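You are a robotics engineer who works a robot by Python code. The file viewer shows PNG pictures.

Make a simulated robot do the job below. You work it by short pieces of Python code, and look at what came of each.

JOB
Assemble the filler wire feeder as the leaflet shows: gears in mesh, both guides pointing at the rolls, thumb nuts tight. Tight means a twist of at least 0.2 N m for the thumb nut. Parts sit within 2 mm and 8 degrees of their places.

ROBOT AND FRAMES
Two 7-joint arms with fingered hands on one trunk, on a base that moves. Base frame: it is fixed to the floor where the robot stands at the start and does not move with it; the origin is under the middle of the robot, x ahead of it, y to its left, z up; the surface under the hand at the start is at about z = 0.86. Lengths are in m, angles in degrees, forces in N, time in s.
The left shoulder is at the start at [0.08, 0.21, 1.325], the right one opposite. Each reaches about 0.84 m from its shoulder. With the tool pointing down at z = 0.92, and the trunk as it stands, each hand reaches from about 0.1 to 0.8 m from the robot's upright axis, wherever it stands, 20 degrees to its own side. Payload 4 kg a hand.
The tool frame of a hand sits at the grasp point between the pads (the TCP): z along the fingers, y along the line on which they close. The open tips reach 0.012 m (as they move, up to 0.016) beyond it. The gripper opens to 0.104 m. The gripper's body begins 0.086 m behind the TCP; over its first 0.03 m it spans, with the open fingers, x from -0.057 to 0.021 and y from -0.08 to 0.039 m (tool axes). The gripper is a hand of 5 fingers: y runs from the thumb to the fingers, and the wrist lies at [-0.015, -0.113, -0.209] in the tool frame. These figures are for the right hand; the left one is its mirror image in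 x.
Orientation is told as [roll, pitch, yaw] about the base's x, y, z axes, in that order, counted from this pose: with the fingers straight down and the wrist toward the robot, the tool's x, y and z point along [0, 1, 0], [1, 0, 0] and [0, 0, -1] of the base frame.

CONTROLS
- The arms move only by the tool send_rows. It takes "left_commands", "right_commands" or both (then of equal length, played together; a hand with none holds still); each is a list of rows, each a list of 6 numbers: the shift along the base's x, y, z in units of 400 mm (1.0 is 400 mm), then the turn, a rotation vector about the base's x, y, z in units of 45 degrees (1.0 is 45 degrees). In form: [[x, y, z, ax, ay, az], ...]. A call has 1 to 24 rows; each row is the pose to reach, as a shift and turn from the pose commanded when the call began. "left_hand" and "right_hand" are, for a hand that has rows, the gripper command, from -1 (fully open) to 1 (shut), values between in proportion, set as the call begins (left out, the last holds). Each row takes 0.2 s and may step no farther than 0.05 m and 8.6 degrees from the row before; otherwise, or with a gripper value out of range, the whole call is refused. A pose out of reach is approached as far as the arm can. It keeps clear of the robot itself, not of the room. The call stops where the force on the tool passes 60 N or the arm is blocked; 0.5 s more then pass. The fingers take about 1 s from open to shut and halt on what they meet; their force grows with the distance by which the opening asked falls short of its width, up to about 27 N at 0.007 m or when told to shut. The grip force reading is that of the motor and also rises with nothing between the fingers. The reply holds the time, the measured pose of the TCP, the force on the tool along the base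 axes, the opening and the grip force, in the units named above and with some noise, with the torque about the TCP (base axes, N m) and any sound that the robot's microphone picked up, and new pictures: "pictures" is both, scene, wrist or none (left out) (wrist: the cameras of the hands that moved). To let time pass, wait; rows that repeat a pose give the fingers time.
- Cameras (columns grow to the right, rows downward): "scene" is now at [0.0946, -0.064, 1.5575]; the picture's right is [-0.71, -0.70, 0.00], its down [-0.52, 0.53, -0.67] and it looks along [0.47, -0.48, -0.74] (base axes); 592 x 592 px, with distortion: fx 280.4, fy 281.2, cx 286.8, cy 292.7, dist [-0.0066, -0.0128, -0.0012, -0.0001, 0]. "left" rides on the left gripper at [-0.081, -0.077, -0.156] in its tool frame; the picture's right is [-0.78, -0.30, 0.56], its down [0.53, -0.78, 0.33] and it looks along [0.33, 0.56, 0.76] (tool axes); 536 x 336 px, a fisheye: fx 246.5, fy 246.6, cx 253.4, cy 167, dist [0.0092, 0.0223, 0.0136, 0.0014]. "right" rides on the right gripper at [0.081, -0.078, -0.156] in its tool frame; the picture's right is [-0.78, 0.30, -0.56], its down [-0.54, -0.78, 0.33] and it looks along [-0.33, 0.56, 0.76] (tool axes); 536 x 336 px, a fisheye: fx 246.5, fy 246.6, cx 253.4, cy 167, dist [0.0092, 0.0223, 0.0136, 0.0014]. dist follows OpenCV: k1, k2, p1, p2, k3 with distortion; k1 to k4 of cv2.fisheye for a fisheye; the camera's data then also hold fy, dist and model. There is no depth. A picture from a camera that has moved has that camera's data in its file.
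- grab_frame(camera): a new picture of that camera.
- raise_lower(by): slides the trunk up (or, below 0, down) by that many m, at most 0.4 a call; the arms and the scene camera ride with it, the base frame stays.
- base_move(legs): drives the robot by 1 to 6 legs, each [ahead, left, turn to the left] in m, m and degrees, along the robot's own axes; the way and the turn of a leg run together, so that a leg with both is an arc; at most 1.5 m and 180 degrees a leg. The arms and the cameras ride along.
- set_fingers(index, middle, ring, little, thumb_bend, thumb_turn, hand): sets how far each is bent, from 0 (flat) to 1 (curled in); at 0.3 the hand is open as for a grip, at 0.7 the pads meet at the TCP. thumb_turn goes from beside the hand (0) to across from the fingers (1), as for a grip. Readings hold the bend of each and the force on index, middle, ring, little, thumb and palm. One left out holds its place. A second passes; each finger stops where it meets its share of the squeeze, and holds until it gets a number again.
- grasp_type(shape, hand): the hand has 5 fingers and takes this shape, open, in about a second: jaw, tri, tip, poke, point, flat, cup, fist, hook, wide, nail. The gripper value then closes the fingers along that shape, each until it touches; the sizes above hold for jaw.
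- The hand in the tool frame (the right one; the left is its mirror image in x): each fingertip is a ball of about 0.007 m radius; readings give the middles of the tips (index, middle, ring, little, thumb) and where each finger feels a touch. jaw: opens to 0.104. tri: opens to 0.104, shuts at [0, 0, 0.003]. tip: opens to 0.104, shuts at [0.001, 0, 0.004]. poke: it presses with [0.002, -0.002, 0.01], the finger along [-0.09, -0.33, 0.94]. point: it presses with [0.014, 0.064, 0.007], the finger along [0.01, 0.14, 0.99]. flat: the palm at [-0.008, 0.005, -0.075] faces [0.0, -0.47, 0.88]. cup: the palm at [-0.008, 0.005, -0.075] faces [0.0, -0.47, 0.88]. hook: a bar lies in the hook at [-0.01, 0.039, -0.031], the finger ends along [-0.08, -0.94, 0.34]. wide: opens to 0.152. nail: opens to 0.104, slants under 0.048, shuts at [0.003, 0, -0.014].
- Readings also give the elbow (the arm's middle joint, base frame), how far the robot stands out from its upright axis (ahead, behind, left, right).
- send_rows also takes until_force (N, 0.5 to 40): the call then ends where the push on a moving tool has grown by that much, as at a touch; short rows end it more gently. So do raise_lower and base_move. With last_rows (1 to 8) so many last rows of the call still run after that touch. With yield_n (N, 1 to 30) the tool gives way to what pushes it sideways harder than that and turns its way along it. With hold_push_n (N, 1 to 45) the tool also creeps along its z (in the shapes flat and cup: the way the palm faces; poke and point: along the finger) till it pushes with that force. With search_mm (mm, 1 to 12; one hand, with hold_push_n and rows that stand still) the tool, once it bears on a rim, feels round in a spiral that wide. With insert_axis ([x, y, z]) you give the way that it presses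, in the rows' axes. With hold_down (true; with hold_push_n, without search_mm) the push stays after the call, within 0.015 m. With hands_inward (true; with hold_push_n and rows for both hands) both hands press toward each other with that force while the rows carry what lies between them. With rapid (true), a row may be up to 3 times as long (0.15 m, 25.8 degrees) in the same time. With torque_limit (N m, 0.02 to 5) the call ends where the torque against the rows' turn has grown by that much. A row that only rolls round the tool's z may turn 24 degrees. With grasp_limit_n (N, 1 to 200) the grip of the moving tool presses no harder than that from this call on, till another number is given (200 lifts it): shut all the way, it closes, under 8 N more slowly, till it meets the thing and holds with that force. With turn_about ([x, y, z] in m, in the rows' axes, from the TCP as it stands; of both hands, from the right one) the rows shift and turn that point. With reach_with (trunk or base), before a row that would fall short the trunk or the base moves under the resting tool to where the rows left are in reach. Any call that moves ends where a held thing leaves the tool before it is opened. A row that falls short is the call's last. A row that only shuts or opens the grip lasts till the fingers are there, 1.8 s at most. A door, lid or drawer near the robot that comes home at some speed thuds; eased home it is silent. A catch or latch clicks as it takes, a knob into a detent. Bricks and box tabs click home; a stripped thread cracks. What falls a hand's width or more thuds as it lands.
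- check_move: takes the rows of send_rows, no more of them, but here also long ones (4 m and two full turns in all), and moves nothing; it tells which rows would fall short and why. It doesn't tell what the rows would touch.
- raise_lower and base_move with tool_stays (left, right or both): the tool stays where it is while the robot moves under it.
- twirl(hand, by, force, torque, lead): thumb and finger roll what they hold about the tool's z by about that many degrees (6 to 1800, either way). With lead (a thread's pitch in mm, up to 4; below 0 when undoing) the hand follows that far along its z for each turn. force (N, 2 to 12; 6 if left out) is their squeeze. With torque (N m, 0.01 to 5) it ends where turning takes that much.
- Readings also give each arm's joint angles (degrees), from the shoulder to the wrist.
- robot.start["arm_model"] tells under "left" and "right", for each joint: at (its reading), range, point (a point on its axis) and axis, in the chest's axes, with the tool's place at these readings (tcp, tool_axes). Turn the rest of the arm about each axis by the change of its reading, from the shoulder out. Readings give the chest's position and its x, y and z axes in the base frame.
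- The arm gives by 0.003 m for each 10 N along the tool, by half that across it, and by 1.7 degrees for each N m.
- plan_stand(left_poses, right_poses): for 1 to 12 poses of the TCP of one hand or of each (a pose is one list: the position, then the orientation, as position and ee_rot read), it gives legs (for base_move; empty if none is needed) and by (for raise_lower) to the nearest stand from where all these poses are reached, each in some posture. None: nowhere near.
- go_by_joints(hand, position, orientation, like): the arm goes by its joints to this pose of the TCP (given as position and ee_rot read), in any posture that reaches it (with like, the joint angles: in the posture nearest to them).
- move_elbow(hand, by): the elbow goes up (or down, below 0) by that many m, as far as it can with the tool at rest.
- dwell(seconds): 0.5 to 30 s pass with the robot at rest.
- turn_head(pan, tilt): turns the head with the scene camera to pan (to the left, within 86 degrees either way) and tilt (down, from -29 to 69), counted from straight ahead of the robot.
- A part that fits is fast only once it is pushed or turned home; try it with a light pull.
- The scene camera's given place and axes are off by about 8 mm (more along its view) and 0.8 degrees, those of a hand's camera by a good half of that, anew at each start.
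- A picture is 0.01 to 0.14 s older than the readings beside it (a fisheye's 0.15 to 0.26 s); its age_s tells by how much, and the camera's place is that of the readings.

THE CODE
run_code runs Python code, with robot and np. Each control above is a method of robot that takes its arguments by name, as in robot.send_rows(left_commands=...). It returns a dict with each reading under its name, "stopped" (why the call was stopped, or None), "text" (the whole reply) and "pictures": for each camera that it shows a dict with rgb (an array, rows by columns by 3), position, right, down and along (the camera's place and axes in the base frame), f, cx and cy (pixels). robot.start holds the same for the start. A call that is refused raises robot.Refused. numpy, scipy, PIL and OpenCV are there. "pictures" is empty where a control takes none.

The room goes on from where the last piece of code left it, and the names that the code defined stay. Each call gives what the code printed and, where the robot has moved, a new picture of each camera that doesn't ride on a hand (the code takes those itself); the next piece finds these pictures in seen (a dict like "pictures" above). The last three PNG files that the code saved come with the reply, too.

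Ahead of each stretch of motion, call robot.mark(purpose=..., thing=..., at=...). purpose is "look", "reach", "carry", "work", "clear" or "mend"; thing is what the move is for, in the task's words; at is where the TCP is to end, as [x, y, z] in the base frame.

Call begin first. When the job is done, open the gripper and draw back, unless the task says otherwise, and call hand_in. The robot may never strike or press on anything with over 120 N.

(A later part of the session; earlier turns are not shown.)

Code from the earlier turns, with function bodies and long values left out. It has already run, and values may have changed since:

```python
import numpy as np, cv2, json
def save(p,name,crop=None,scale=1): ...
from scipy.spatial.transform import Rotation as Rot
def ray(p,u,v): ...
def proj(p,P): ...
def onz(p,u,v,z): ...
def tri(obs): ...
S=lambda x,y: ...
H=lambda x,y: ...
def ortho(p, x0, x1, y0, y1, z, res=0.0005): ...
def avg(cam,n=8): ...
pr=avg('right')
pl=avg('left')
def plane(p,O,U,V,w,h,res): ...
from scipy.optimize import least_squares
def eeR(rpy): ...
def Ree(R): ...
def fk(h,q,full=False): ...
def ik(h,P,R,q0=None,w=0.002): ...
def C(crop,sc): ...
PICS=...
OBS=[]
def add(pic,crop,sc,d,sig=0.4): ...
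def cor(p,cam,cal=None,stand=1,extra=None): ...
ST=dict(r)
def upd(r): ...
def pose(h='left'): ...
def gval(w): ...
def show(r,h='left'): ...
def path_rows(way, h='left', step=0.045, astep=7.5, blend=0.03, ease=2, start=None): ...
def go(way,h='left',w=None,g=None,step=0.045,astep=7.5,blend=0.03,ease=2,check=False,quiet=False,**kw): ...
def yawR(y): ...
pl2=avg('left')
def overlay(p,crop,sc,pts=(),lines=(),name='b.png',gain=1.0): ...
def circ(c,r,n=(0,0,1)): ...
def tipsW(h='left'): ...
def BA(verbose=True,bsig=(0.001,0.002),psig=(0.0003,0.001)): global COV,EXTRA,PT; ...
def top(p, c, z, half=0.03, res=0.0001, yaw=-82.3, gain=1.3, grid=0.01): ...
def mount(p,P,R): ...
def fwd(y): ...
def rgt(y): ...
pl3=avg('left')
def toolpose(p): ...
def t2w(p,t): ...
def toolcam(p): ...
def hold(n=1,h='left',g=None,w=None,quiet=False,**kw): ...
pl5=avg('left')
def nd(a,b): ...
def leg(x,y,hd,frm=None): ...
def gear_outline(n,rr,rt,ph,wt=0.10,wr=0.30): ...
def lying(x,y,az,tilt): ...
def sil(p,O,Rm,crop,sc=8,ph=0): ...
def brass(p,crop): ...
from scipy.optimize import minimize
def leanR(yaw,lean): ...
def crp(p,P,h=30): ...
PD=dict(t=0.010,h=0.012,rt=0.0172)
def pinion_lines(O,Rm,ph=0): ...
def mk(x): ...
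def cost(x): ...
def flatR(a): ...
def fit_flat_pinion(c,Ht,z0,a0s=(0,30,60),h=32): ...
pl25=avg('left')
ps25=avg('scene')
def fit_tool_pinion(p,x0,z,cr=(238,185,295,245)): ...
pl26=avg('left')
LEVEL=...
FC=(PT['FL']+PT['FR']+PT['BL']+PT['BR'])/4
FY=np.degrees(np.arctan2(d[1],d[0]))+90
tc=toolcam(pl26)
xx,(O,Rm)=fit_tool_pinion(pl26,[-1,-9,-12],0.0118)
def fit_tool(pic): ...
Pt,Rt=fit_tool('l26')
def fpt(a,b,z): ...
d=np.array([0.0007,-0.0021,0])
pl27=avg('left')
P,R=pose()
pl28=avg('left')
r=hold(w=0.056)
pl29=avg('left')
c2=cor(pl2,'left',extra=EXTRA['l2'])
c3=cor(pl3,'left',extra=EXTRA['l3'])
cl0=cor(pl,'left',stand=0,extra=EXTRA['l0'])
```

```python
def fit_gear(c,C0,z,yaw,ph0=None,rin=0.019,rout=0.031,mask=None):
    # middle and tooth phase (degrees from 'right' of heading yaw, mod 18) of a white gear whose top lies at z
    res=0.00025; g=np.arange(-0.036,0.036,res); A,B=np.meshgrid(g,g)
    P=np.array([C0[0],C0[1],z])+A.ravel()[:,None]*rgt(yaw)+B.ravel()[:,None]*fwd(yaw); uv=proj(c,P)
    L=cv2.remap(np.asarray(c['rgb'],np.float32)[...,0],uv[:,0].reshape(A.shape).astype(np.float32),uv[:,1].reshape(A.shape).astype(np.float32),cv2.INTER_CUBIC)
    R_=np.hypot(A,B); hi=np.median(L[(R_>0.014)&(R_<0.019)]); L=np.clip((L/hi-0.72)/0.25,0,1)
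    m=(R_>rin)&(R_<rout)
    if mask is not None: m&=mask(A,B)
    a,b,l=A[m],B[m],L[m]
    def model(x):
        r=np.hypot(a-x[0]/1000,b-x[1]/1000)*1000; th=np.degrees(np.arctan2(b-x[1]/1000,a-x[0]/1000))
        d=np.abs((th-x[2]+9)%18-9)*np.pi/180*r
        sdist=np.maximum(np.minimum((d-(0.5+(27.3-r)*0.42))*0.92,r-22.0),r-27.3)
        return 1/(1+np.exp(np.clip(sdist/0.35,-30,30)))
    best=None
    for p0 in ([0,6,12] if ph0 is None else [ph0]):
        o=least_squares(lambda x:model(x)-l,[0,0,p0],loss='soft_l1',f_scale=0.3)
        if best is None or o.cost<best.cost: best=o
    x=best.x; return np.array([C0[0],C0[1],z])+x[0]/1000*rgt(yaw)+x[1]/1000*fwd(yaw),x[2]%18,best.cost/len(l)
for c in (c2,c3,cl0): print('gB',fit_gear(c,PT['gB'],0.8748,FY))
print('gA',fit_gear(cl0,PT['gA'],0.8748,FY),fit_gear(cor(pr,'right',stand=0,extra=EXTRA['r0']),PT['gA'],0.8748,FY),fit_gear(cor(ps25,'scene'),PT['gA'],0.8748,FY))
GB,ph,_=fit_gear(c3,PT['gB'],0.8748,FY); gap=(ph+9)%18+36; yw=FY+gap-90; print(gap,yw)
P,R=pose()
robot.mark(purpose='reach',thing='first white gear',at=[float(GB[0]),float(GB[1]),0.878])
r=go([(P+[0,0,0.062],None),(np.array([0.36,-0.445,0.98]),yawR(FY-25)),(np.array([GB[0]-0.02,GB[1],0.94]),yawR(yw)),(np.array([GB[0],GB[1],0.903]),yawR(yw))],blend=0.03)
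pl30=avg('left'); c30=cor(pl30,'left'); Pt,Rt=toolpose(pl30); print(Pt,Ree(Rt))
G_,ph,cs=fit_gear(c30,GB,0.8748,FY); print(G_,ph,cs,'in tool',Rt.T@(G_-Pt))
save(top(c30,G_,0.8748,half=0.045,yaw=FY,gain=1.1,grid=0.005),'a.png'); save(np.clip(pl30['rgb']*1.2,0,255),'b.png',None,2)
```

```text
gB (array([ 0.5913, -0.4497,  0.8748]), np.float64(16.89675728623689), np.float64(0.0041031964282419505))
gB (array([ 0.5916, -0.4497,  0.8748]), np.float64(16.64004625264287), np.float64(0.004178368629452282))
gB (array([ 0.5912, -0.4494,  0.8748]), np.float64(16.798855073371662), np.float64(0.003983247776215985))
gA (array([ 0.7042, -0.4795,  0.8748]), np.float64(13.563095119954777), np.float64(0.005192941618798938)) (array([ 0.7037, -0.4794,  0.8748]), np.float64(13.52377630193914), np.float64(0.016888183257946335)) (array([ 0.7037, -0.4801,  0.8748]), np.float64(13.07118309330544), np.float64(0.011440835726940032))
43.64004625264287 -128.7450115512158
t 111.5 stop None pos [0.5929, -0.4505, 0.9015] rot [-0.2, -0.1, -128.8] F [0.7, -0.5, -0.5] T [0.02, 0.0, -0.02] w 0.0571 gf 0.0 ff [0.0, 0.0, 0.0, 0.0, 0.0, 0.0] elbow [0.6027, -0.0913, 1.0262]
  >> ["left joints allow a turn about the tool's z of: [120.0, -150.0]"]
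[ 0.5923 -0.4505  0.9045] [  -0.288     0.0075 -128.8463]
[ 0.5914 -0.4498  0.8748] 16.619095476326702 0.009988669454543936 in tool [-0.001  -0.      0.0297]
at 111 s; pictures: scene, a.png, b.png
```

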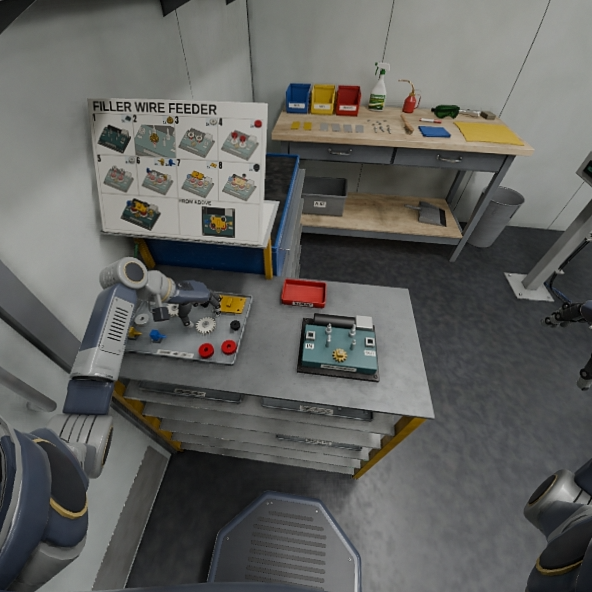

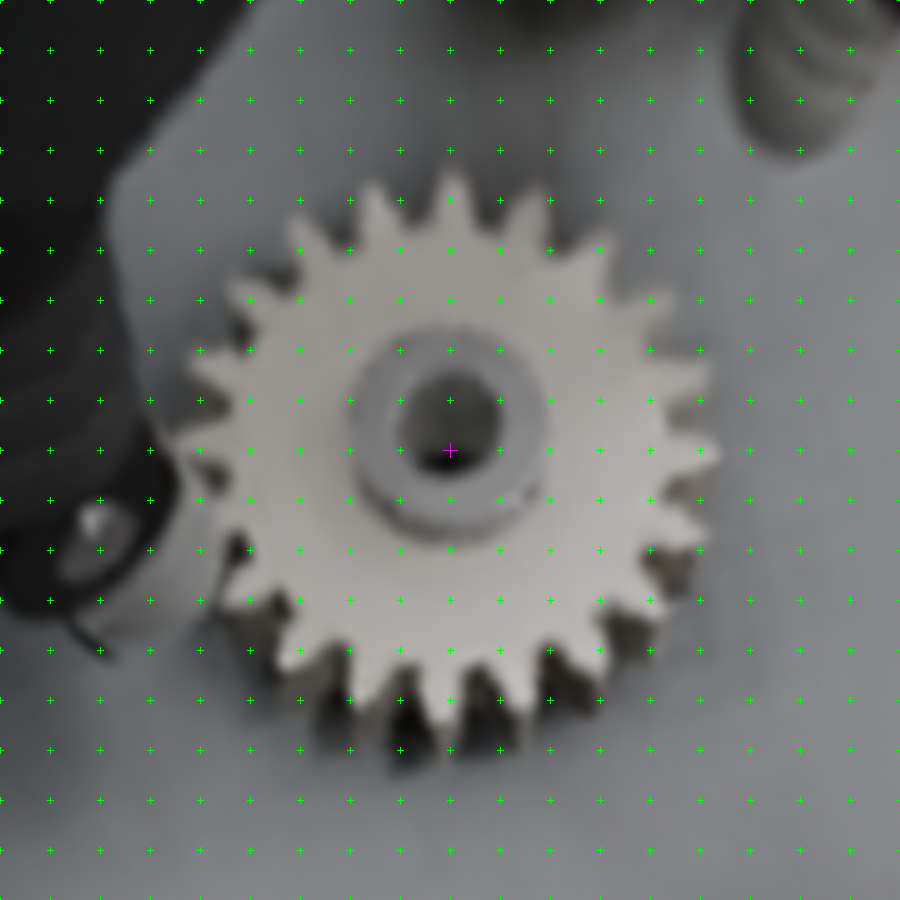

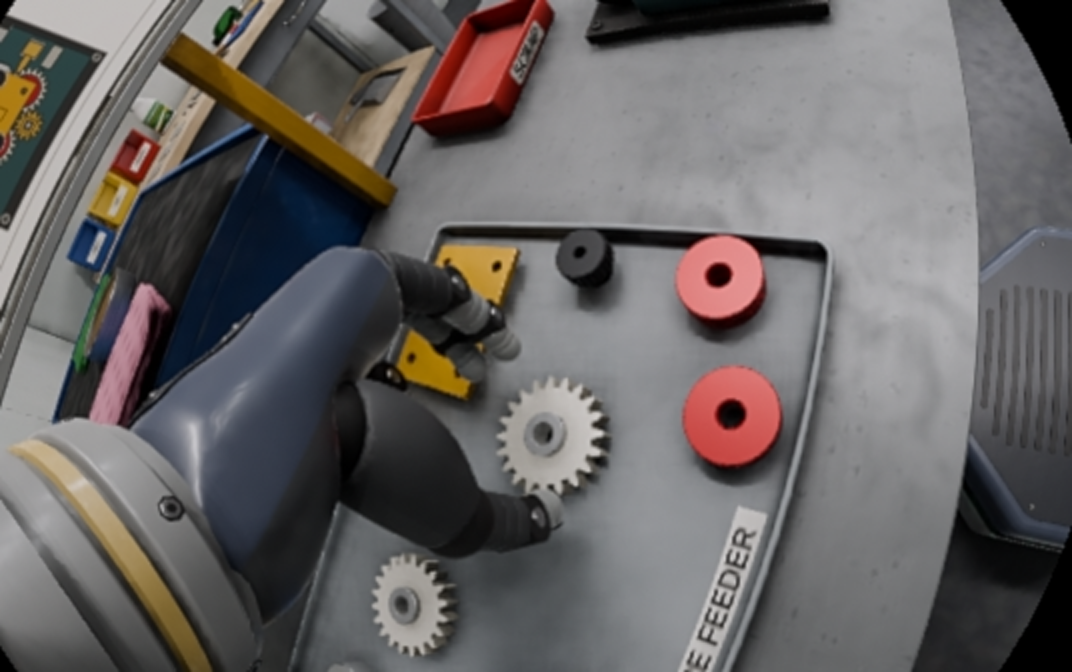

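```python
import time
def snap(cam='left',n=6):
    last=None
    for i in range(30):
        q=robot.grab_frame(camera=cam)
        if q['taken']==last: break
        last=q['taken']
    p=avg(cam,n)
    if cam=='left':
        P,R=toolpose(p); ST['left_position']=list(P); ST['left_ee_rot']=list(Ree(R))
    return p
def down_touch(dxy,dz,back=0.001,f=3,step=0.005,R=None,**kw):
    P,R_=pose(); n=int(np.ceil(dz/step)); rv=np.zeros(3) if R is None else np.degrees(Rot.from_matrix(R@R_.T).as_rotvec())/45
    rows=[[dxy[0]*min(1,(i+1)/2)/0.4,dxy[1]*min(1,(i+1)/2)/0.4,-dz*(i+1)/n/0.4,*(rv*min(1,(i+1)/2))] for i in range(n)]
    if back:
        rows.append(list(rows[-1])); rows[-1][2]+=back/0.4; kw['last_rows']=1
    rows=[[float(v) for v in q] for q in rows]
    r=upd(robot.send_rows(left_commands=rows,until_force=f,**kw)); show(r); return r
print(robot.grab_frame(camera='left')['taken'])
pl30=snap(); c30=cor(pl30,'left'); Pt,Rt=pose(); G_,ph,cs=fit_gear(c30,GB,0.8748,FY); print(Pt,G_,ph)
print('gA',fit_gear(c30,PT['gA'],0.8748,FY))
r=down_touch((G_-Pt)[:2],Pt[2]-0.874,R=yawR(yw),left_hand=gval(0.070))
pl31=snap(); print(pose()[0],r['left_fingertips'])
```

```text
[ 0.5923 -0.4505  0.9045] [ 0.5914 -0.4498  0.8748] 16.62704164499614
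gA (array([ 0.7048, -0.4809,  0.8748]), np.float64(13.260159014299793), np.float64(0.006841002281422469))
t 113.6 stop stopped in row 8 (left hand): the force on the tool changed by as much as was asked; the commanded pose now lies on the row's line, as far along as the tool got pos [0.5912, -0.4498, 0.8765] rot [0.0, 0.1, -128.9] F [0.2, 0.4, -0.3] T [-0.03, -0.02, -0.02] w 0.0713 gf 0.0 ff [0.0, 0.6, 0.0, 0.0, 0.0, 0.0] elbow [0.595, -0.0859, 1.0215]
  >> ['left_touch: [-, [0.0135, 0.0424, 0.0123], -, -, -]', "left joints allow a turn about the tool's z of: [110.0, -220.0]", "stopped in row 8 (left hand): the force on the tool changed by as much as was asked; the commanded pose now lies on the row's line, as far along as the tool got"]
[ 0.5935 -0.4495  0.8769] [[-0.0088, 0.0418, 0.0042], [0.009, 0.0419, 0.0045], [0.0251, -0.0068, -0.0542], [0.0353, -0.0082, -0.0625], [0.0004, -0.043, 0.0027]]
at 114 s; pictures: scene
```

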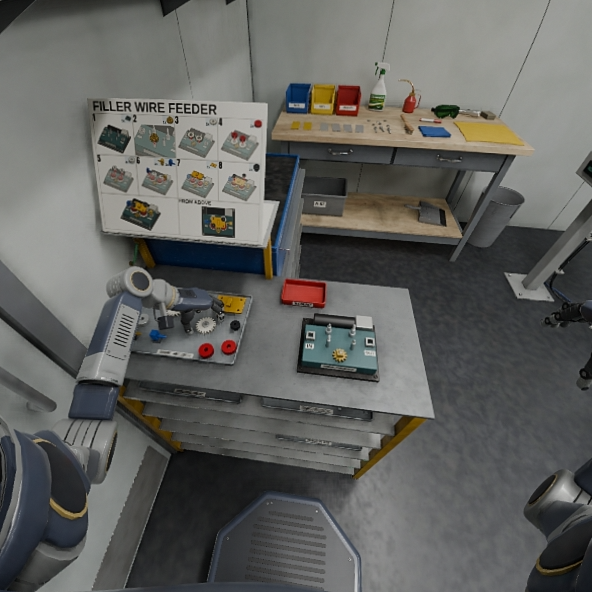

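```python
def snap(cam='left',n=6):
    last=None
    for i in range(30):
        q=robot.grab_frame(camera=cam)['pictures'][cam]; k=tuple(q['position'])+tuple(q['along'])
        if k==last: break
        last=k
    p=avg(cam,n)
    if cam=='left':
        P,R=toolpose(p); Pr,Rr=pose()
        p['read']=(Pr,Rr)
    return p
def gear_in_tool(p,zt,ph0=None):
    # seen from above with the tool's y as 'ahead': returns tool x, y and the phase from the tool's right
    tc=toolcam(p); M=np.array([[0,1,0],[1,0,0],[0,0,-1.]]); q=dict(tc)
    for k in ('position','right','down','along'): q[k]=M@np.array(tc[k])
    G,ph,cs=fit_gear(q,[0,0],-zt,0.0,ph0,mask=lambda A,B:~((B<-0.012)&(A<0.008))&~((B>0.02)&(A<0.004)&(A>-0.022)))
    return np.array([G[1],G[0],zt]),ph,cs,q
print(gear_in_tool(pl31,0.0021)[:3])
r=upd(robot.send_rows(left_commands=[[0,0,0.0006/0.4,0,0,0]]*4,left_hand=1,grasp_limit_n=9)); show(r); print(r['left_fingertips'])
pl32=snap(); g=gear_in_tool(pl32,0.0023); print(g[:3])
save(top(g[3],[g[0][1],g[0][0]],-0.0023,half=0.045,yaw=0,gain=1.2,grid=0.005),'a.png')
```

```text
(array([-0.0013,  0.0004,  0.0021]), np.float64(9.307967389640813), np.float64(0.010338587772693846))
t 116.4 stop None pos [0.592, -0.4491, 0.8774] rot [0.0, 0.2, -128.8] F [0.7, -0.6, -0.4] T [0.02, -0.03, 0.01] w 0.0457 gf 9.2 ff [4.2, 5.4, 0.0, 0.0, 8.9, 0.0] elbow [0.595, -0.0859, 1.0215]
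  >> ['left_mean force: [-0.18, 0.08, 0.09]', 'left_touch: [[-0.0054, 0.0257, 0.0047], [0.0082, 0.0251, 0.0039], -, -, [0.0008, -0.0276, 0.0039]]', 'right_mean force: [0.09, -0.31, -0.12]', "left joints allow a turn about the tool's z of: [110.0, -220.0]"]
[[-0.0089, 0.0296, 0.0046], [0.0084, 0.029, 0.0037], [0.025, -0.005, -0.065], [0.0372, -0.0058, -0.0701], [-0.0004, -0.032, 0.0028]]
(array([-0.0007, -0.0008,  0.0023]), np.float64(9.576934195081131), np.float64(0.016604977545487436))
at 116 s; pictures: scene, a.png
```

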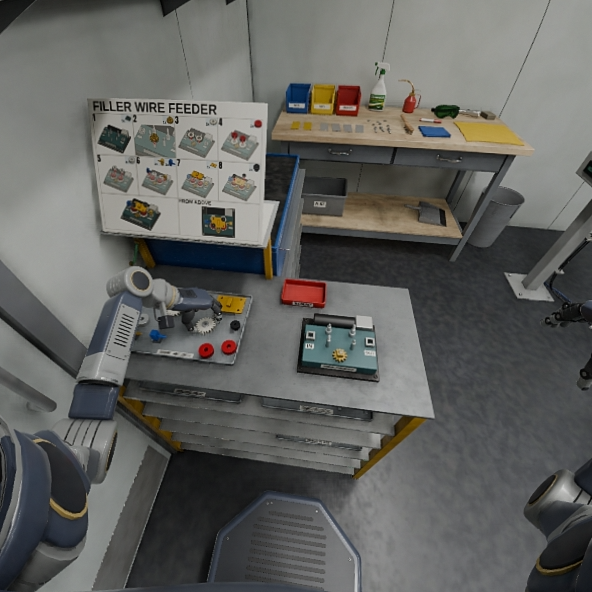

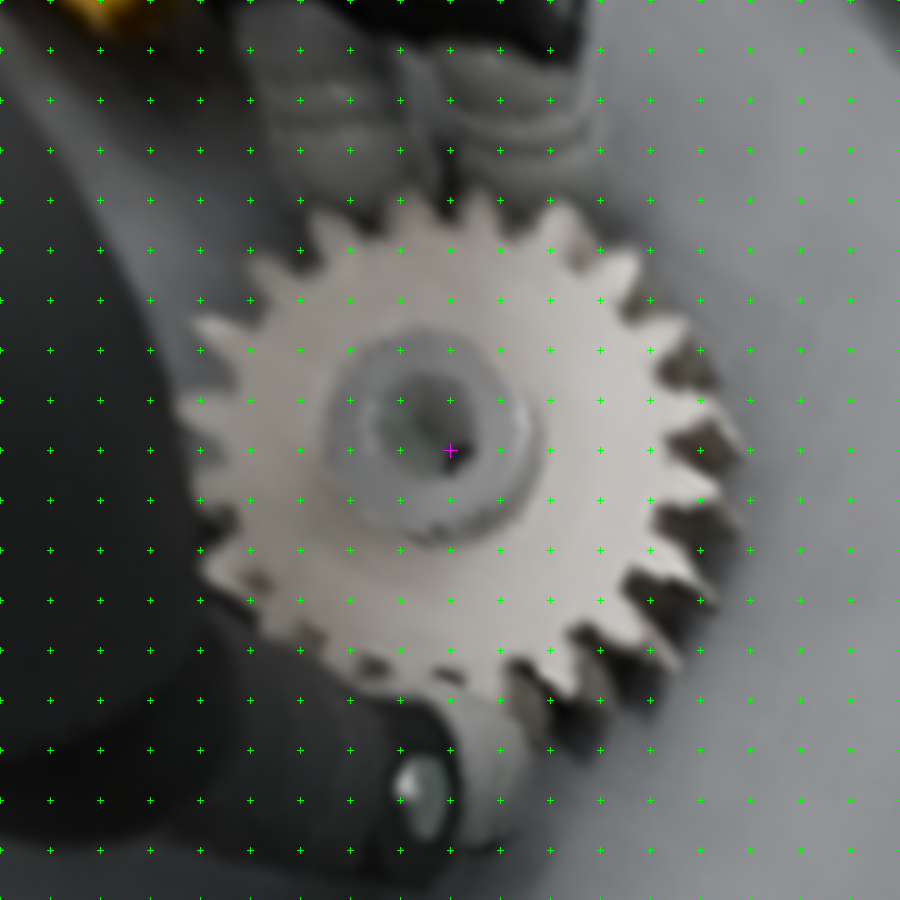

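```python
P,R=pose(); robot.mark(purpose='carry',thing='first white gear',at=[float(PT['FL'][0]),float(PT['FL'][1]),0.913])
r=go([(P+[0,0,0.035],None)],step=0.014,ease=1); print(r['left_fingertips'])
pl33=snap(); g=gear_in_tool(pl33,0.0023); print(g[:3])
save(np.hstack([overlay(cor(p,'left'),(215,160,315,260),7,name=None,gain=1.2) for p in (pl32,pl33)]),'a.png')
```

```text
t 117.7 stop None pos [0.5926, -0.4505, 0.9117] rot [0.0, 0.2, -128.8] F [0.4, 1.0, -0.3] T [0.02, 0.03, -0.01] w 0.0457 gf 8.7 ff [4.0, 5.6, 0.0, 0.0, 9.1, 0.0] elbow [0.603, -0.0931, 1.0277]
  >> ['left_touch: [[-0.0054, 0.0258, 0.0038], [0.0075, 0.025, 0.0038], -, -, [0.0024, -0.027, 0.0039]]', "left joints allow a turn about the tool's z of: [120.0, -230.0]"]
[[-0.0102, 0.0292, 0.0046], [0.0084, 0.029, 0.0037], [0.0253, -0.0037, -0.0652], [0.0372, -0.0058, -0.0701], [0.0009, -0.0327, 0.0028]]
(array([-0.0031,  0.0019,  0.0023]), np.float64(17.440545589815237), np.float64(0.03933959654748075))
at 118 s; pictures: scene, a.png
```

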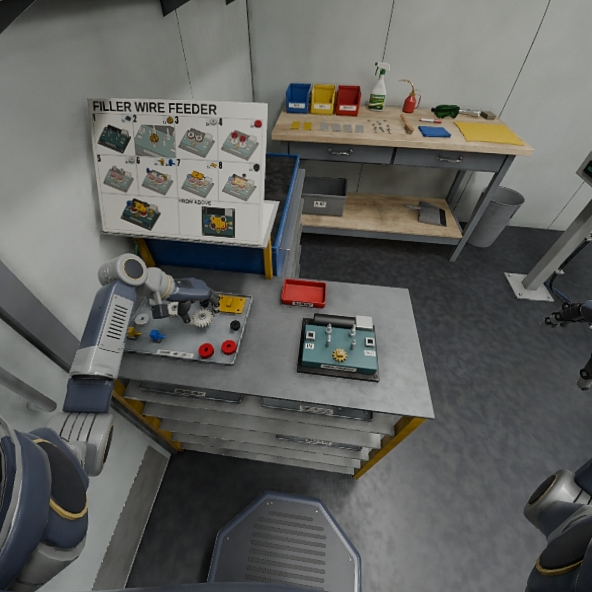

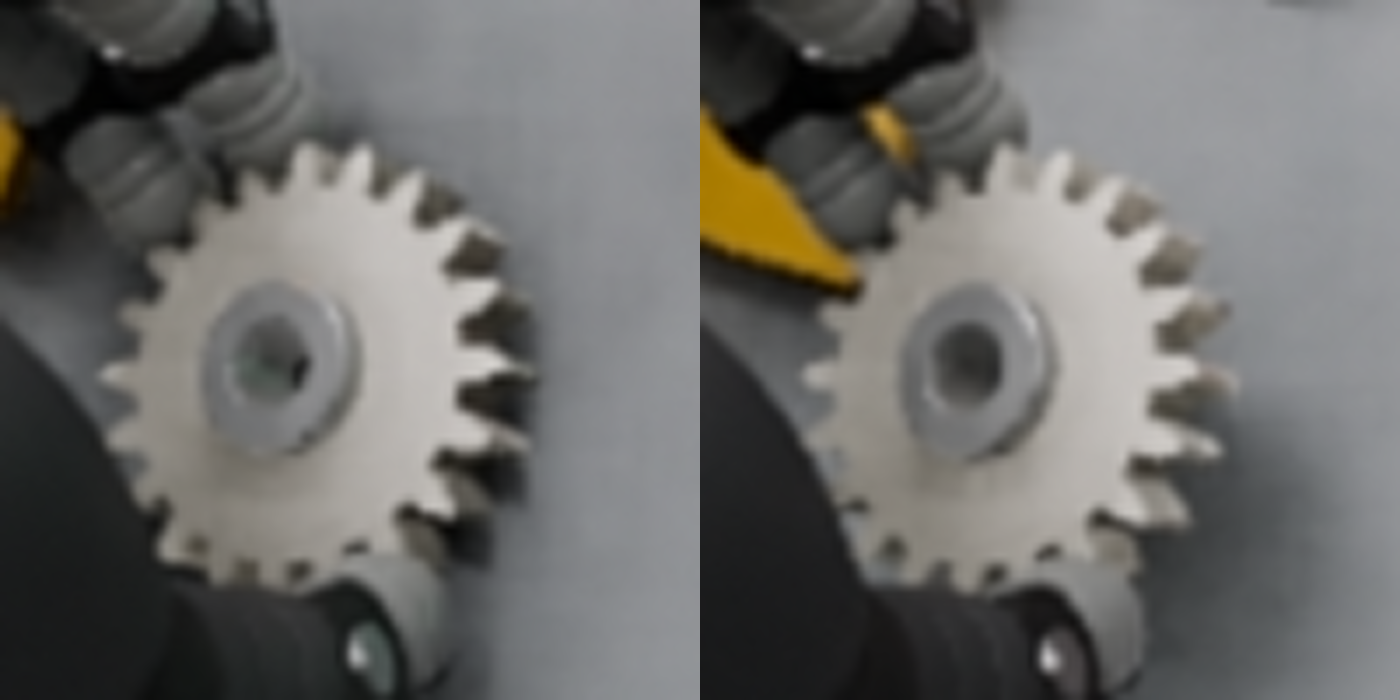

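```python
def gear_pose(p,x0,show_name=None,t=0.0102):
    # full pose by comparing the picture with the toothed top face; x: middle (mm, tool), tilt about x and y, phase
    tc=toolcam(p); img=np.asarray(p['rgb'],np.float32)[...,0]
    rr=np.arange(0.0205,0.0295,0.0004); th=np.radians(np.arange(0,360,0.9)); Rr,Th=np.meshgrid(rr,th)
    d=np.abs((np.degrees(Th)+9)%18-9)*np.pi/180*Rr*1000; r_=Rr*1000
    T=1/(1+np.exp(np.maximum(np.minimum((d-(0.5+(27.3-r_)*0.42))*0.92,r_-22.0),r_-27.3)/0.35))
    Q=np.stack([Rr*np.cos(Th),Rr*np.sin(Th),0*Rr],-1).reshape(-1,3)
    def mkp(x): return x[:3]/1000,Rot.from_euler('zxy',[-x[5],x[3],x[4]],degrees=True).as_matrix()
    def samp(x):
        O,Rm=mkp(x); uv=proj(tc,O+Q@Rm.T).astype(np.float32)
        from scipy.ndimage import map_coordinates
        return map_coordinates(img,[uv[:,1],uv[:,0]],order=3,prefilter=True).reshape(Rr.shape)
    def score(x):
        L=samp(x); s=0
        for k in range(20):
            idx=(np.arange(20)+20*k-10)%400; a=L[idx].ravel(); b=T[idx].ravel(); s+=np.clip(np.corrcoef(a,b)[0,1],0.3,1)**2
        return -s
    x0=np.array(x0,float)
    o=minimize(score,x0,method='Nelder-Mead',options=dict(initial_simplex=np.vstack([x0,x0+np.diag([.6,.6,1,2,2,1])]),maxfev=500,xatol=0.03,fatol=0.003))
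    O,Rm=mkp(o.x); g=gear_outline(20,0.022,0.0273,0,0.06,0.33)
    L=[O+np.c_[g,np.full(len(g),z)]@Rm.T for z in (0,)]+[circ(O+Rm@[0,0,-0.004],0.005,Rm[:,2])]
    return o.x,-o.fun,(O,Rm),overlay(tc,(215,160,315,260),7,[O+Rm@[0.0273*np.cos(a),0.0273*np.sin(a),t] for a in np.radians(np.arange(0,360,18))],L,name=None,gain=1.2)
res=[gear_pose(p,[-0.7,-0.8,2.3,0,0,9.6]) for p in (pl32,pl33)]
for q in res: print(q[0].round(2),round(q[1],2))
save(np.hstack([q[3] for q in res]),'a.png')
```

```text
[ 0.3  -0.09  3.42  0.33  0.18  9.55] 16.43
[ 2.23  1.03  5.83 -0.1  -0.22  8.65] 14.56
at 118 s; pictures: a.png
```

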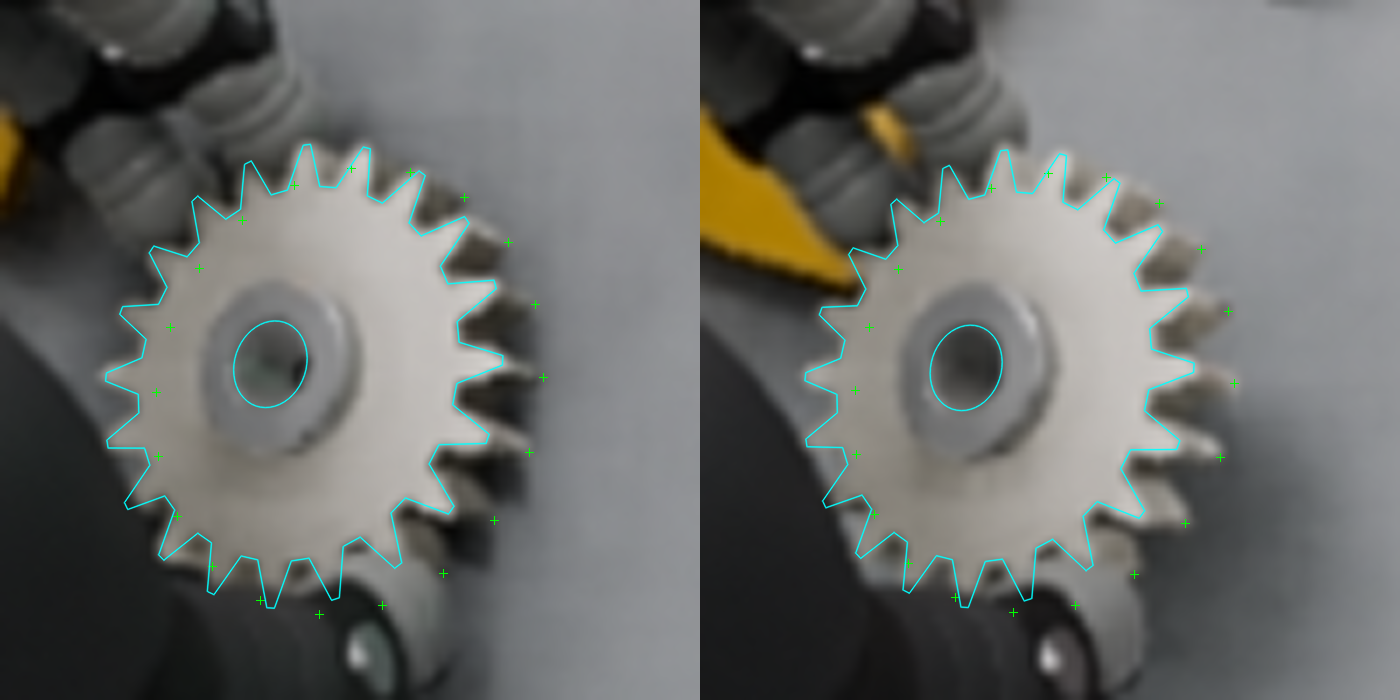

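```python
r=upd(robot.dwell(seconds=1.5)); show(r); print(r['left_fingertips'])
pl34=snap()
a=overlay(cor(pl33,'left'),(215,160,315,260),7,name=None,gain=1.2); b=overlay(cor(pl34,'left'),(215,160,315,260),7,name=None,gain=1.2)
save(np.hstack([b,np.clip(128+4*(b.astype(int)-a),0,255)]),'a.png')
```

```text
t 119.2 stop None pos [0.5916, -0.4508, 0.9111] rot [0.0, 0.2, -128.8] F [-0.3, 0.2, -0.7] T [-0.01, -0.01, 0.03] w 0.0448 gf 8.6 ff [4.3, 5.9, 0.0, 0.0, 8.8, 0.0] elbow [0.603, -0.0931, 1.0277]
  >> ['left_mean force: [0.0, 0.18, -0.11]', 'left_touch: [[-0.0052, 0.0253, 0.0036], [0.0068, 0.0248, 0.0042], -, -, [0.0013, -0.0276, 0.0037]]', 'right_mean force: [0.18, 0.12, 0.09]']
[[-0.0102, 0.0292, 0.0046], [0.0084, 0.029, 0.0037], [0.0253, -0.0037, -0.0652], [0.0372, -0.0058, -0.0701], [0.0009, -0.0327, 0.0028]]
at 119 s; pictures: scene, a.png
```

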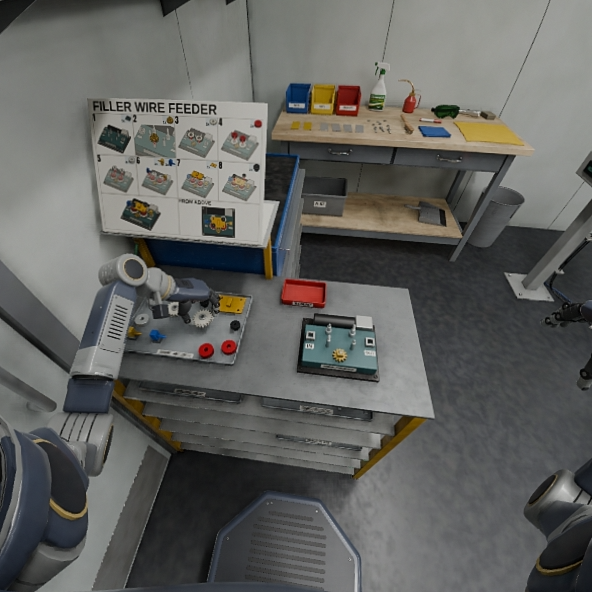

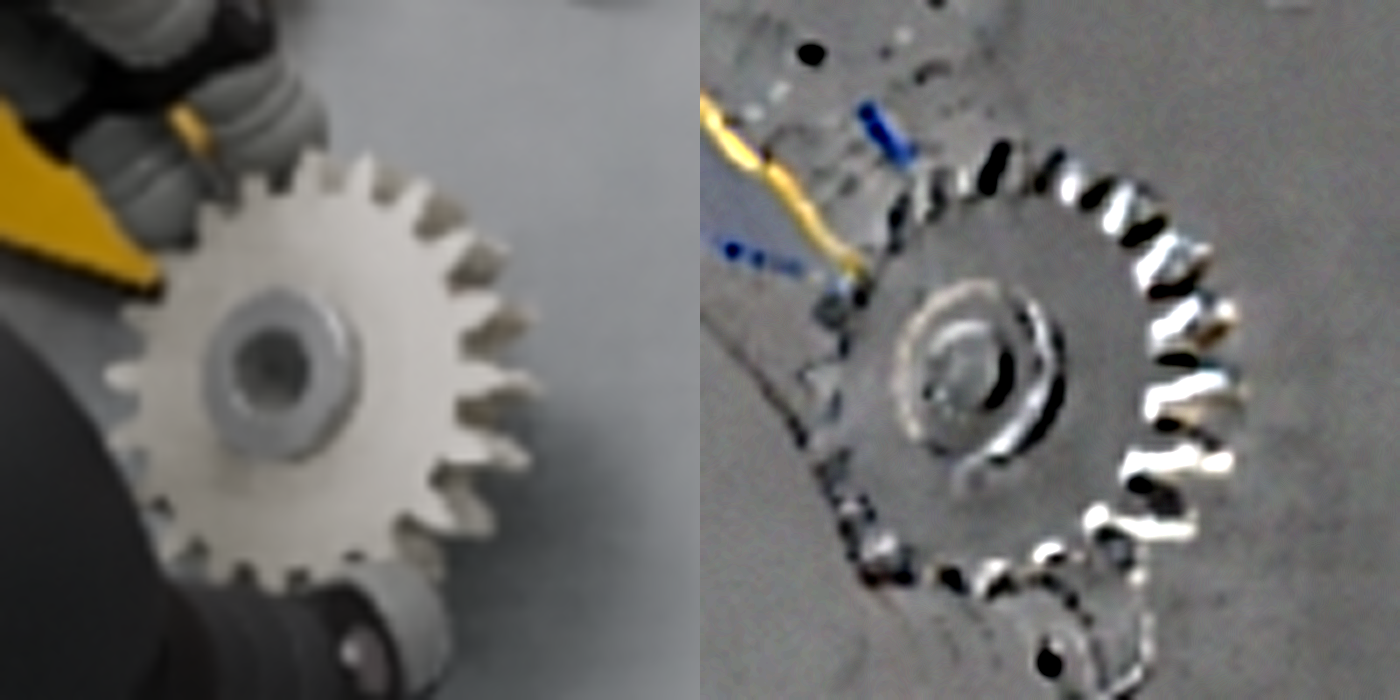

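```python
r=upd(robot.dwell(seconds=1.5)); show(r); print(r['left_fingertips'])
pl35=snap()
a=overlay(cor(pl34,'left'),(215,160,315,260),7,name=None,gain=1.2); b=overlay(cor(pl35,'left'),(215,160,315,260),7,name=None,gain=1.2)
save(np.hstack([b,np.clip(128+4*(b.astype(int)-a),0,255)]),'a.png')
for p in (pl34,pl35):
    for ty in (-3,3):
        q=gear_pose(p,[0,-0.8,3,0,ty,8]); print(q[0].round(2),round(q[1],2))
```

```text
t 120.7 stop None pos [0.5916, -0.4508, 0.9111] rot [0.0, 0.2, -128.8] F [0.6, 0.1, -1.3] T [0.03, 0.0, 0.01] w 0.0448 gf 9.4 ff [4.4, 6.2, 0.1, 0.0, 9.0, 0.1] elbow [0.603, -0.0931, 1.0277]
  >> ['left_mean force: [0.0, 0.04, -0.33]', 'left_touch: [[-0.0055, 0.0261, 0.0041], [0.0068, 0.0249, 0.0038], -, -, [-0.0005, -0.0277, 0.0036]]', 'right_mean force: [-0.02, 0.09, 0.17]']
[[-0.0102, 0.0292, 0.0046], [0.009, 0.0277, 0.0042], [0.0253, -0.0037, -0.0652], [0.0372, -0.0058, -0.0701], [0.0006, -0.0319, 0.0027]]
[ 2.02  0.5   6.26 -0.87  0.15  7.95] 14.88
[ 2.01  0.5   6.25 -0.86  0.16  7.95] 14.88
[ 1.45  0.55  6.06 -0.88  0.53  9.25] 15.07
[ 1.46  0.56  6.08 -0.89  0.54  9.25] 15.07
at 121 s; pictures: scene, a.png
```

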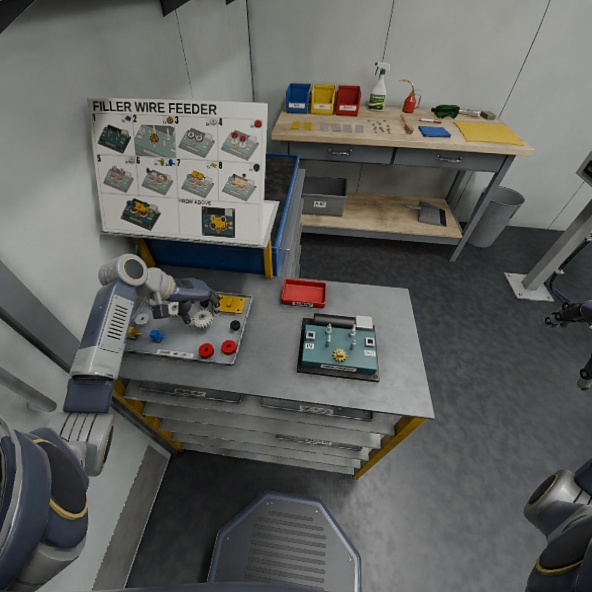

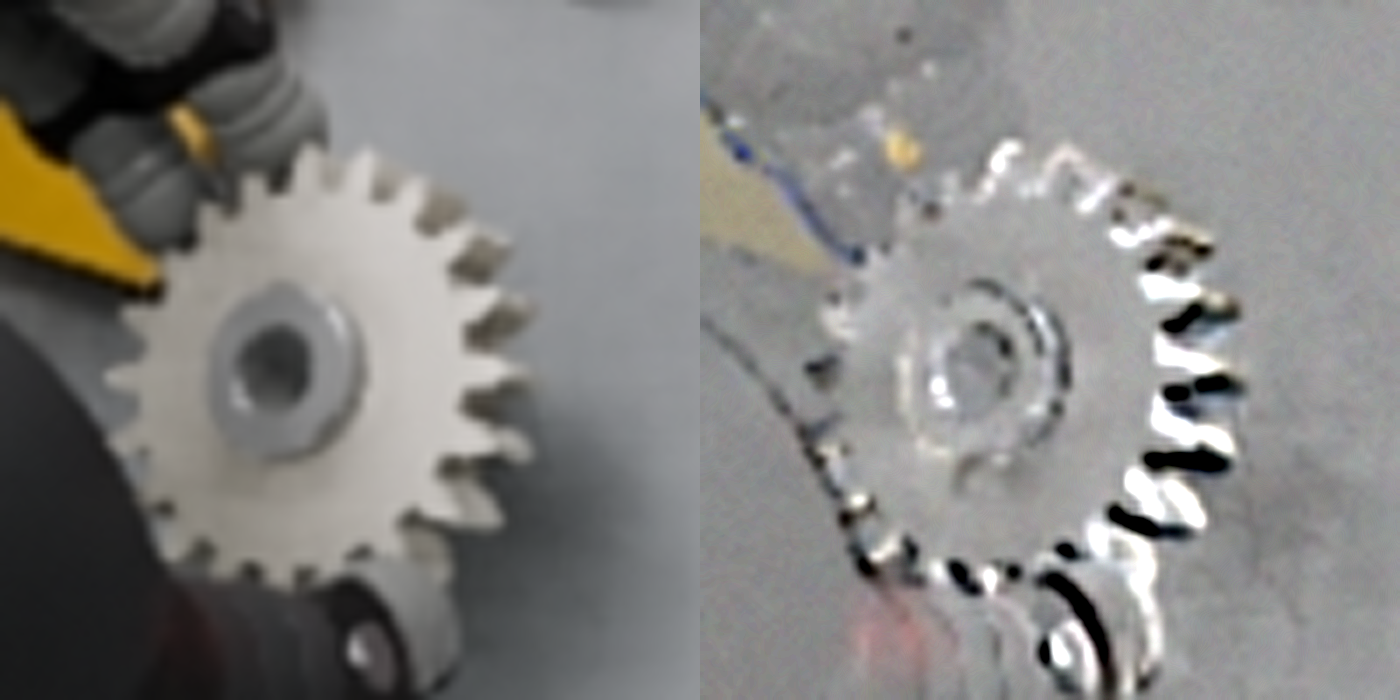

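```python
c29=cor(pl29,'left'); PD['t']=0.010; PD['h']=0.011
xx,cr=fit_flat_pinion(c29,np.array([*PT['shaft'][:2],0.921]),0.8996,(7,),h=32); pin_ph=xx[2]-(FY+90); print('pinion turn from square',pin_ph)
AX={'FL':(-30,-19.5),'FR':(30,-19.5),'BL':(-30,19.5),'BR':(30,19.5),'shaft':(0,-45.7),'IN':(-74,0),'OUT':(74,0)}
def ax(n,z): return fpt(AX[n][0]/1000,AX[n][1]/1000,z)
def mesh_phase(n,pin_ph):
    d=np.array(AX[n])-AX['shaft']; a=np.degrees(np.arctan2(d[1],d[0])); gap=(pin_ph+15-a+15)%30-15
    return (a+180-gap*0.6)%18
print(mesh_phase('FL',pin_ph),mesh_phase('FR',pin_ph))
yrel=mesh_phase('FL',pin_ph)-9-54; Rh=yawR(FY+yrel); off=np.array([-0.0005,-0.0008,0.0128]); print(yrel)
P,R=pose(); tg=ax('FL',0.954)-Rh@off
r=go([(np.array([0.50,-0.452,0.955]),None),(np.array([0.36,-0.455,0.973]),Rh),(tg,Rh)],step=0.035,ease=3,blend=0.04); print(r['left_fingertips'])
pl36=snap(); c36=cor(pl36,'left'); Pt,Rt=toolpose(pl36); print(Pt,Ree(Rt))
overlay(c36,(190,90,410,290),6,[PT[k] for k in ['shaft','FL','FR','BL','BR','IN','OUT','lIN','lOUT','cFR','cFL','lO1','lO2','lO3','lO4']],name='a.png',gain=1.15)
q=gear_pose(pl36,[0,-0.8,3,0,0,9]); print(q[0].round(2),q[1],gear_in_tool(pl36,0.0026,9)[:3])
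```

```text
[ 222.9854 -436.1966    7.6626] 77.41289793650293
pinion turn from square 0.04769522691772199
15.160509325164128 2.782256402534614
-47.83949067483587
t 124.4 stop None pos [0.2569, -0.4586, 0.9681] rot [-0.2, -0.3, -130.3] F [0.0, 0.3, -0.4] T [-0.01, -0.02, 0.01] w 0.0442 gf 8.8 ff [3.8, 6.5, 0.0, 0.0, 8.9, 0.0] elbow [0.5232, -0.1853, 1.0397]
  >> ['left_touch: [[-0.0054, 0.0261, 0.004], [0.0063, 0.0241, 0.0038], -, -, [0.0007, -0.0284, 0.004]]', "left joints allow a turn about the tool's z of: [140.0, -90.0]"]
[[-0.0102, 0.0292, 0.0046], [0.0088, 0.0291, 0.0042], [0.0253, -0.0037, -0.0652], [0.0372, -0.0058, -0.0701], [0.0006, -0.0319, 0.0027]]
[ 0.2565 -0.4584  0.9675] [  -0.1774   -0.2106 -130.3095]
[ 0.83  0.19  5.07 -0.43  1.95  9.2 ] 16.456795889954805 (array([-0.0008, -0.0012,  0.0026]), np.float64(8.826446550246287), np.float64(0.012175775094695366))
at 124 s; pictures: scene, a.png
```

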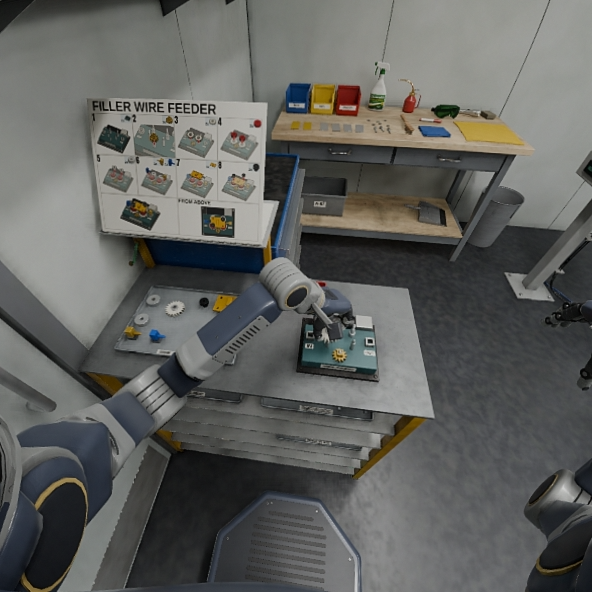

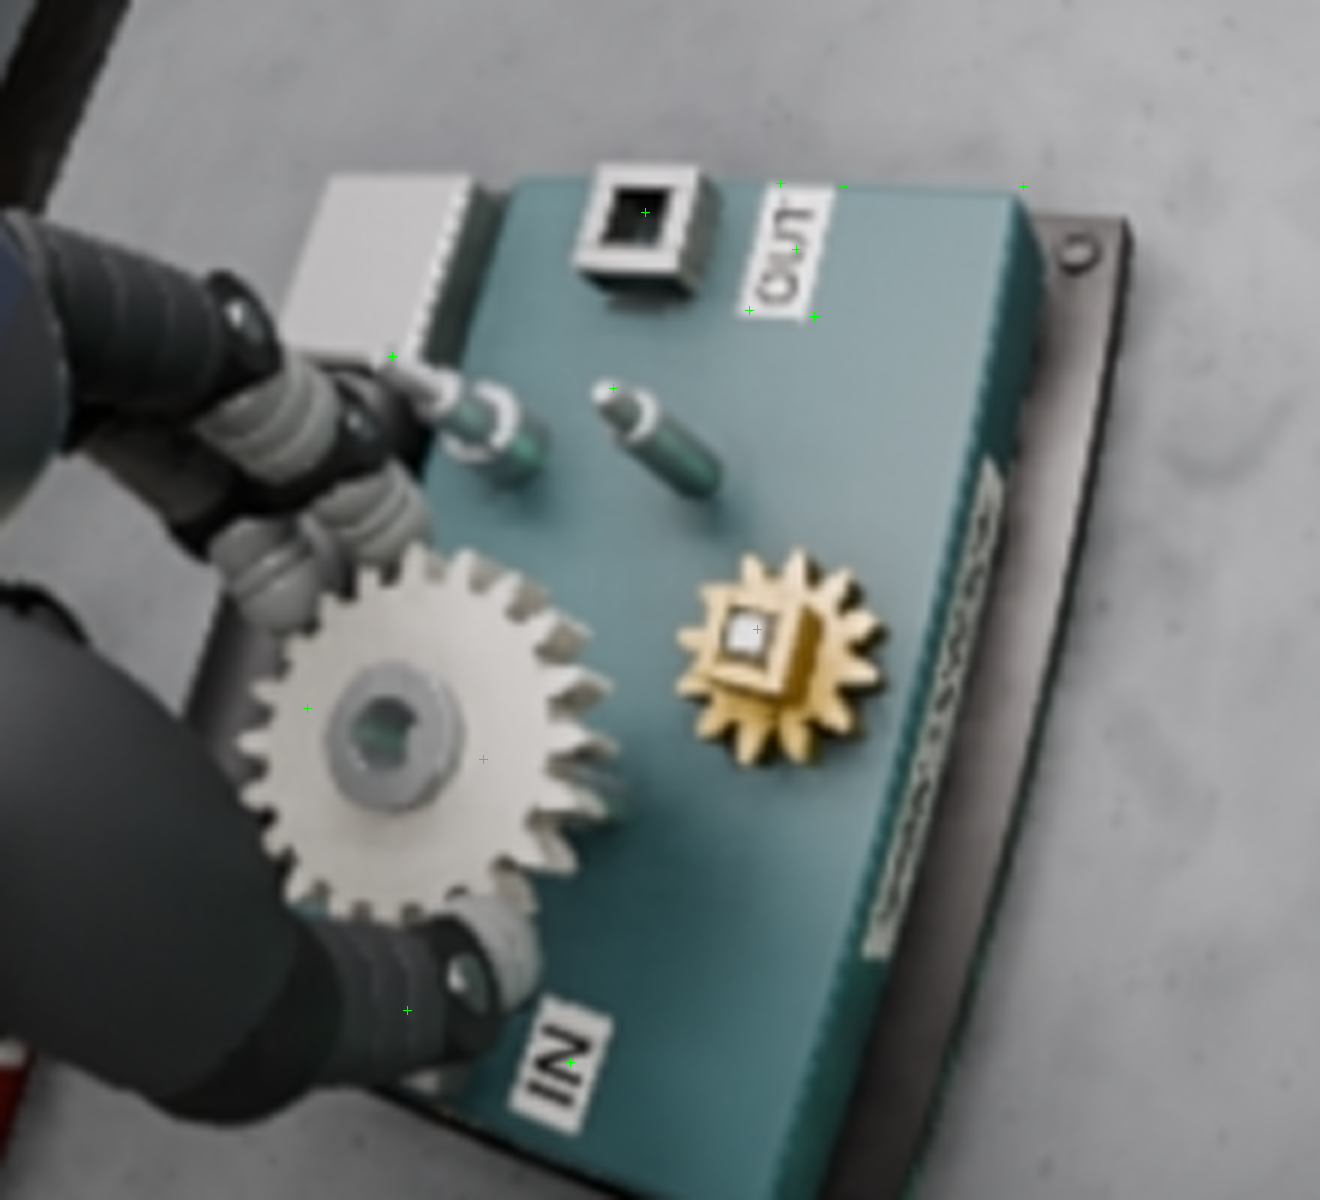

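```python
def locate(p,crop,sc,d,verbose=True):
    f=C(crop,sc); W=np.array([PT[k] if isinstance(k,str) else k for k in d]); uv=np.array([f(*v) for v in d.values()])
    P,R=toolpose(p); c0=cor(p,'left')['position']
    def cam(x):
        Re=Rot.from_rotvec(x[3:]).as_matrix(); e=np.r_[P+x[:3]+Re@(c0-P)-c0,x[3:]]; return cor(p,'left',extra=e)
    o=least_squares(lambda x:np.r_[(proj(cam(x),W)-uv).ravel()/0.35,x[:3]/0.001,x[3:]/0.002],np.zeros(6),x_scale=0.001)
    if verbose: print('locate shift',(o.x[:3]*1000).round(1),np.degrees(o.x[3:]).round(2),'rms',np.sqrt(((proj(cam(o.x),W)-uv)**2).mean()).round(2))
    return P+o.x[:3],Rot.from_rotvec(o.x[3:]).as_matrix()@R,cam(o.x)
Pt,Rt,c36=locate(pl36,(190,90),6,{'OUT':(637,215),'lOUT':(787,251),'lO1':(773,184),'lO2':(835,187),'lO3':(805,319),'lO4':(739,314),'FR':(604,394),'shaft':(746,634),'lIN':(561,1064),'scrFR':(1076,252)})
off=np.array([-0.0008,-0.0012,0.0128]); hole=Pt+Rt@off; d=ax('FL',0)-hole; print(Pt,Ree(Rt),'hole',hole,'d',d)
def shift(d,**kw):
    P,R=pose(); return go([(P+np.array(d),None)],**kw)
r=shift([d[0],d[1],0.9475-hole[2]],step=0.006,ease=0)
r=shift([0,0,-0.034],step=0.005,ease=0,until_force=4)
pl37=snap(); c37=cor(pl37,'left'); print(toolpose(pl37)[0]); print(gear_in_tool(pl37,0.0026,9)[:3])
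overlay(c37,(205,110,385,270),7,[PT[k] for k in ['shaft','FL','FR','BR','OUT','lIN','lOUT']],name='a.png',gain=1.15)
```

```text
locate shift [-1.1  1.2 -0.2] [ 0.06 -0.03 -0.02] rms 0.22
[ 0.2555 -0.4572  0.9673] [  -0.1914   -0.1431 -130.3256] hole [ 0.2556 -0.4557  0.9545] d [ 0.0003 -0.0017 -0.9545]
t 125.3 stop None pos [0.257, -0.4596, 0.9613] rot [-0.2, -0.3, -130.3] F [-0.3, -0.3, -0.5] T [0.01, 0.0, 0.02] w 0.0442 gf 8.6 ff [3.7, 6.7, 0.1, 0.0, 8.7, 0.0] elbow [0.5268, -0.1794, 1.0356]
  >> ['left_touch: [[-0.005, 0.0249, 0.004], [0.0071, 0.0254, 0.0041], -, -, [0.0011, -0.0286, 0.0042]]', "left joints allow a turn about the tool's z of: [130.0, -90.0]"]
t 127.2 stop None pos [0.2556, -0.4594, 0.9274] rot [-0.2, -0.3, -130.3] F [-2.3, 1.5, 0.8] T [0.01, 0.01, 0.01] w 0.0446 gf 9.1 ff [4.5, 6.5, 0.0, 0.0, 9.3, 0.1] elbow [0.5224, -0.1646, 1.0219]
  >> ['left_touch: [[-0.0055, 0.0263, 0.0042], [0.007, 0.025, 0.0035], -, -, [0.0009, -0.0282, 0.0038]]', "left joints allow a turn about the tool's z of: [120.0, -110.0]"]
[ 0.2562 -0.4572  0.9259]
(array([-0.0005, -0.0009,  0.0026]), np.float64(8.50814273321343), np.float64(0.009008352089328249))
at 127 s; pictures: scene, a.png
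```

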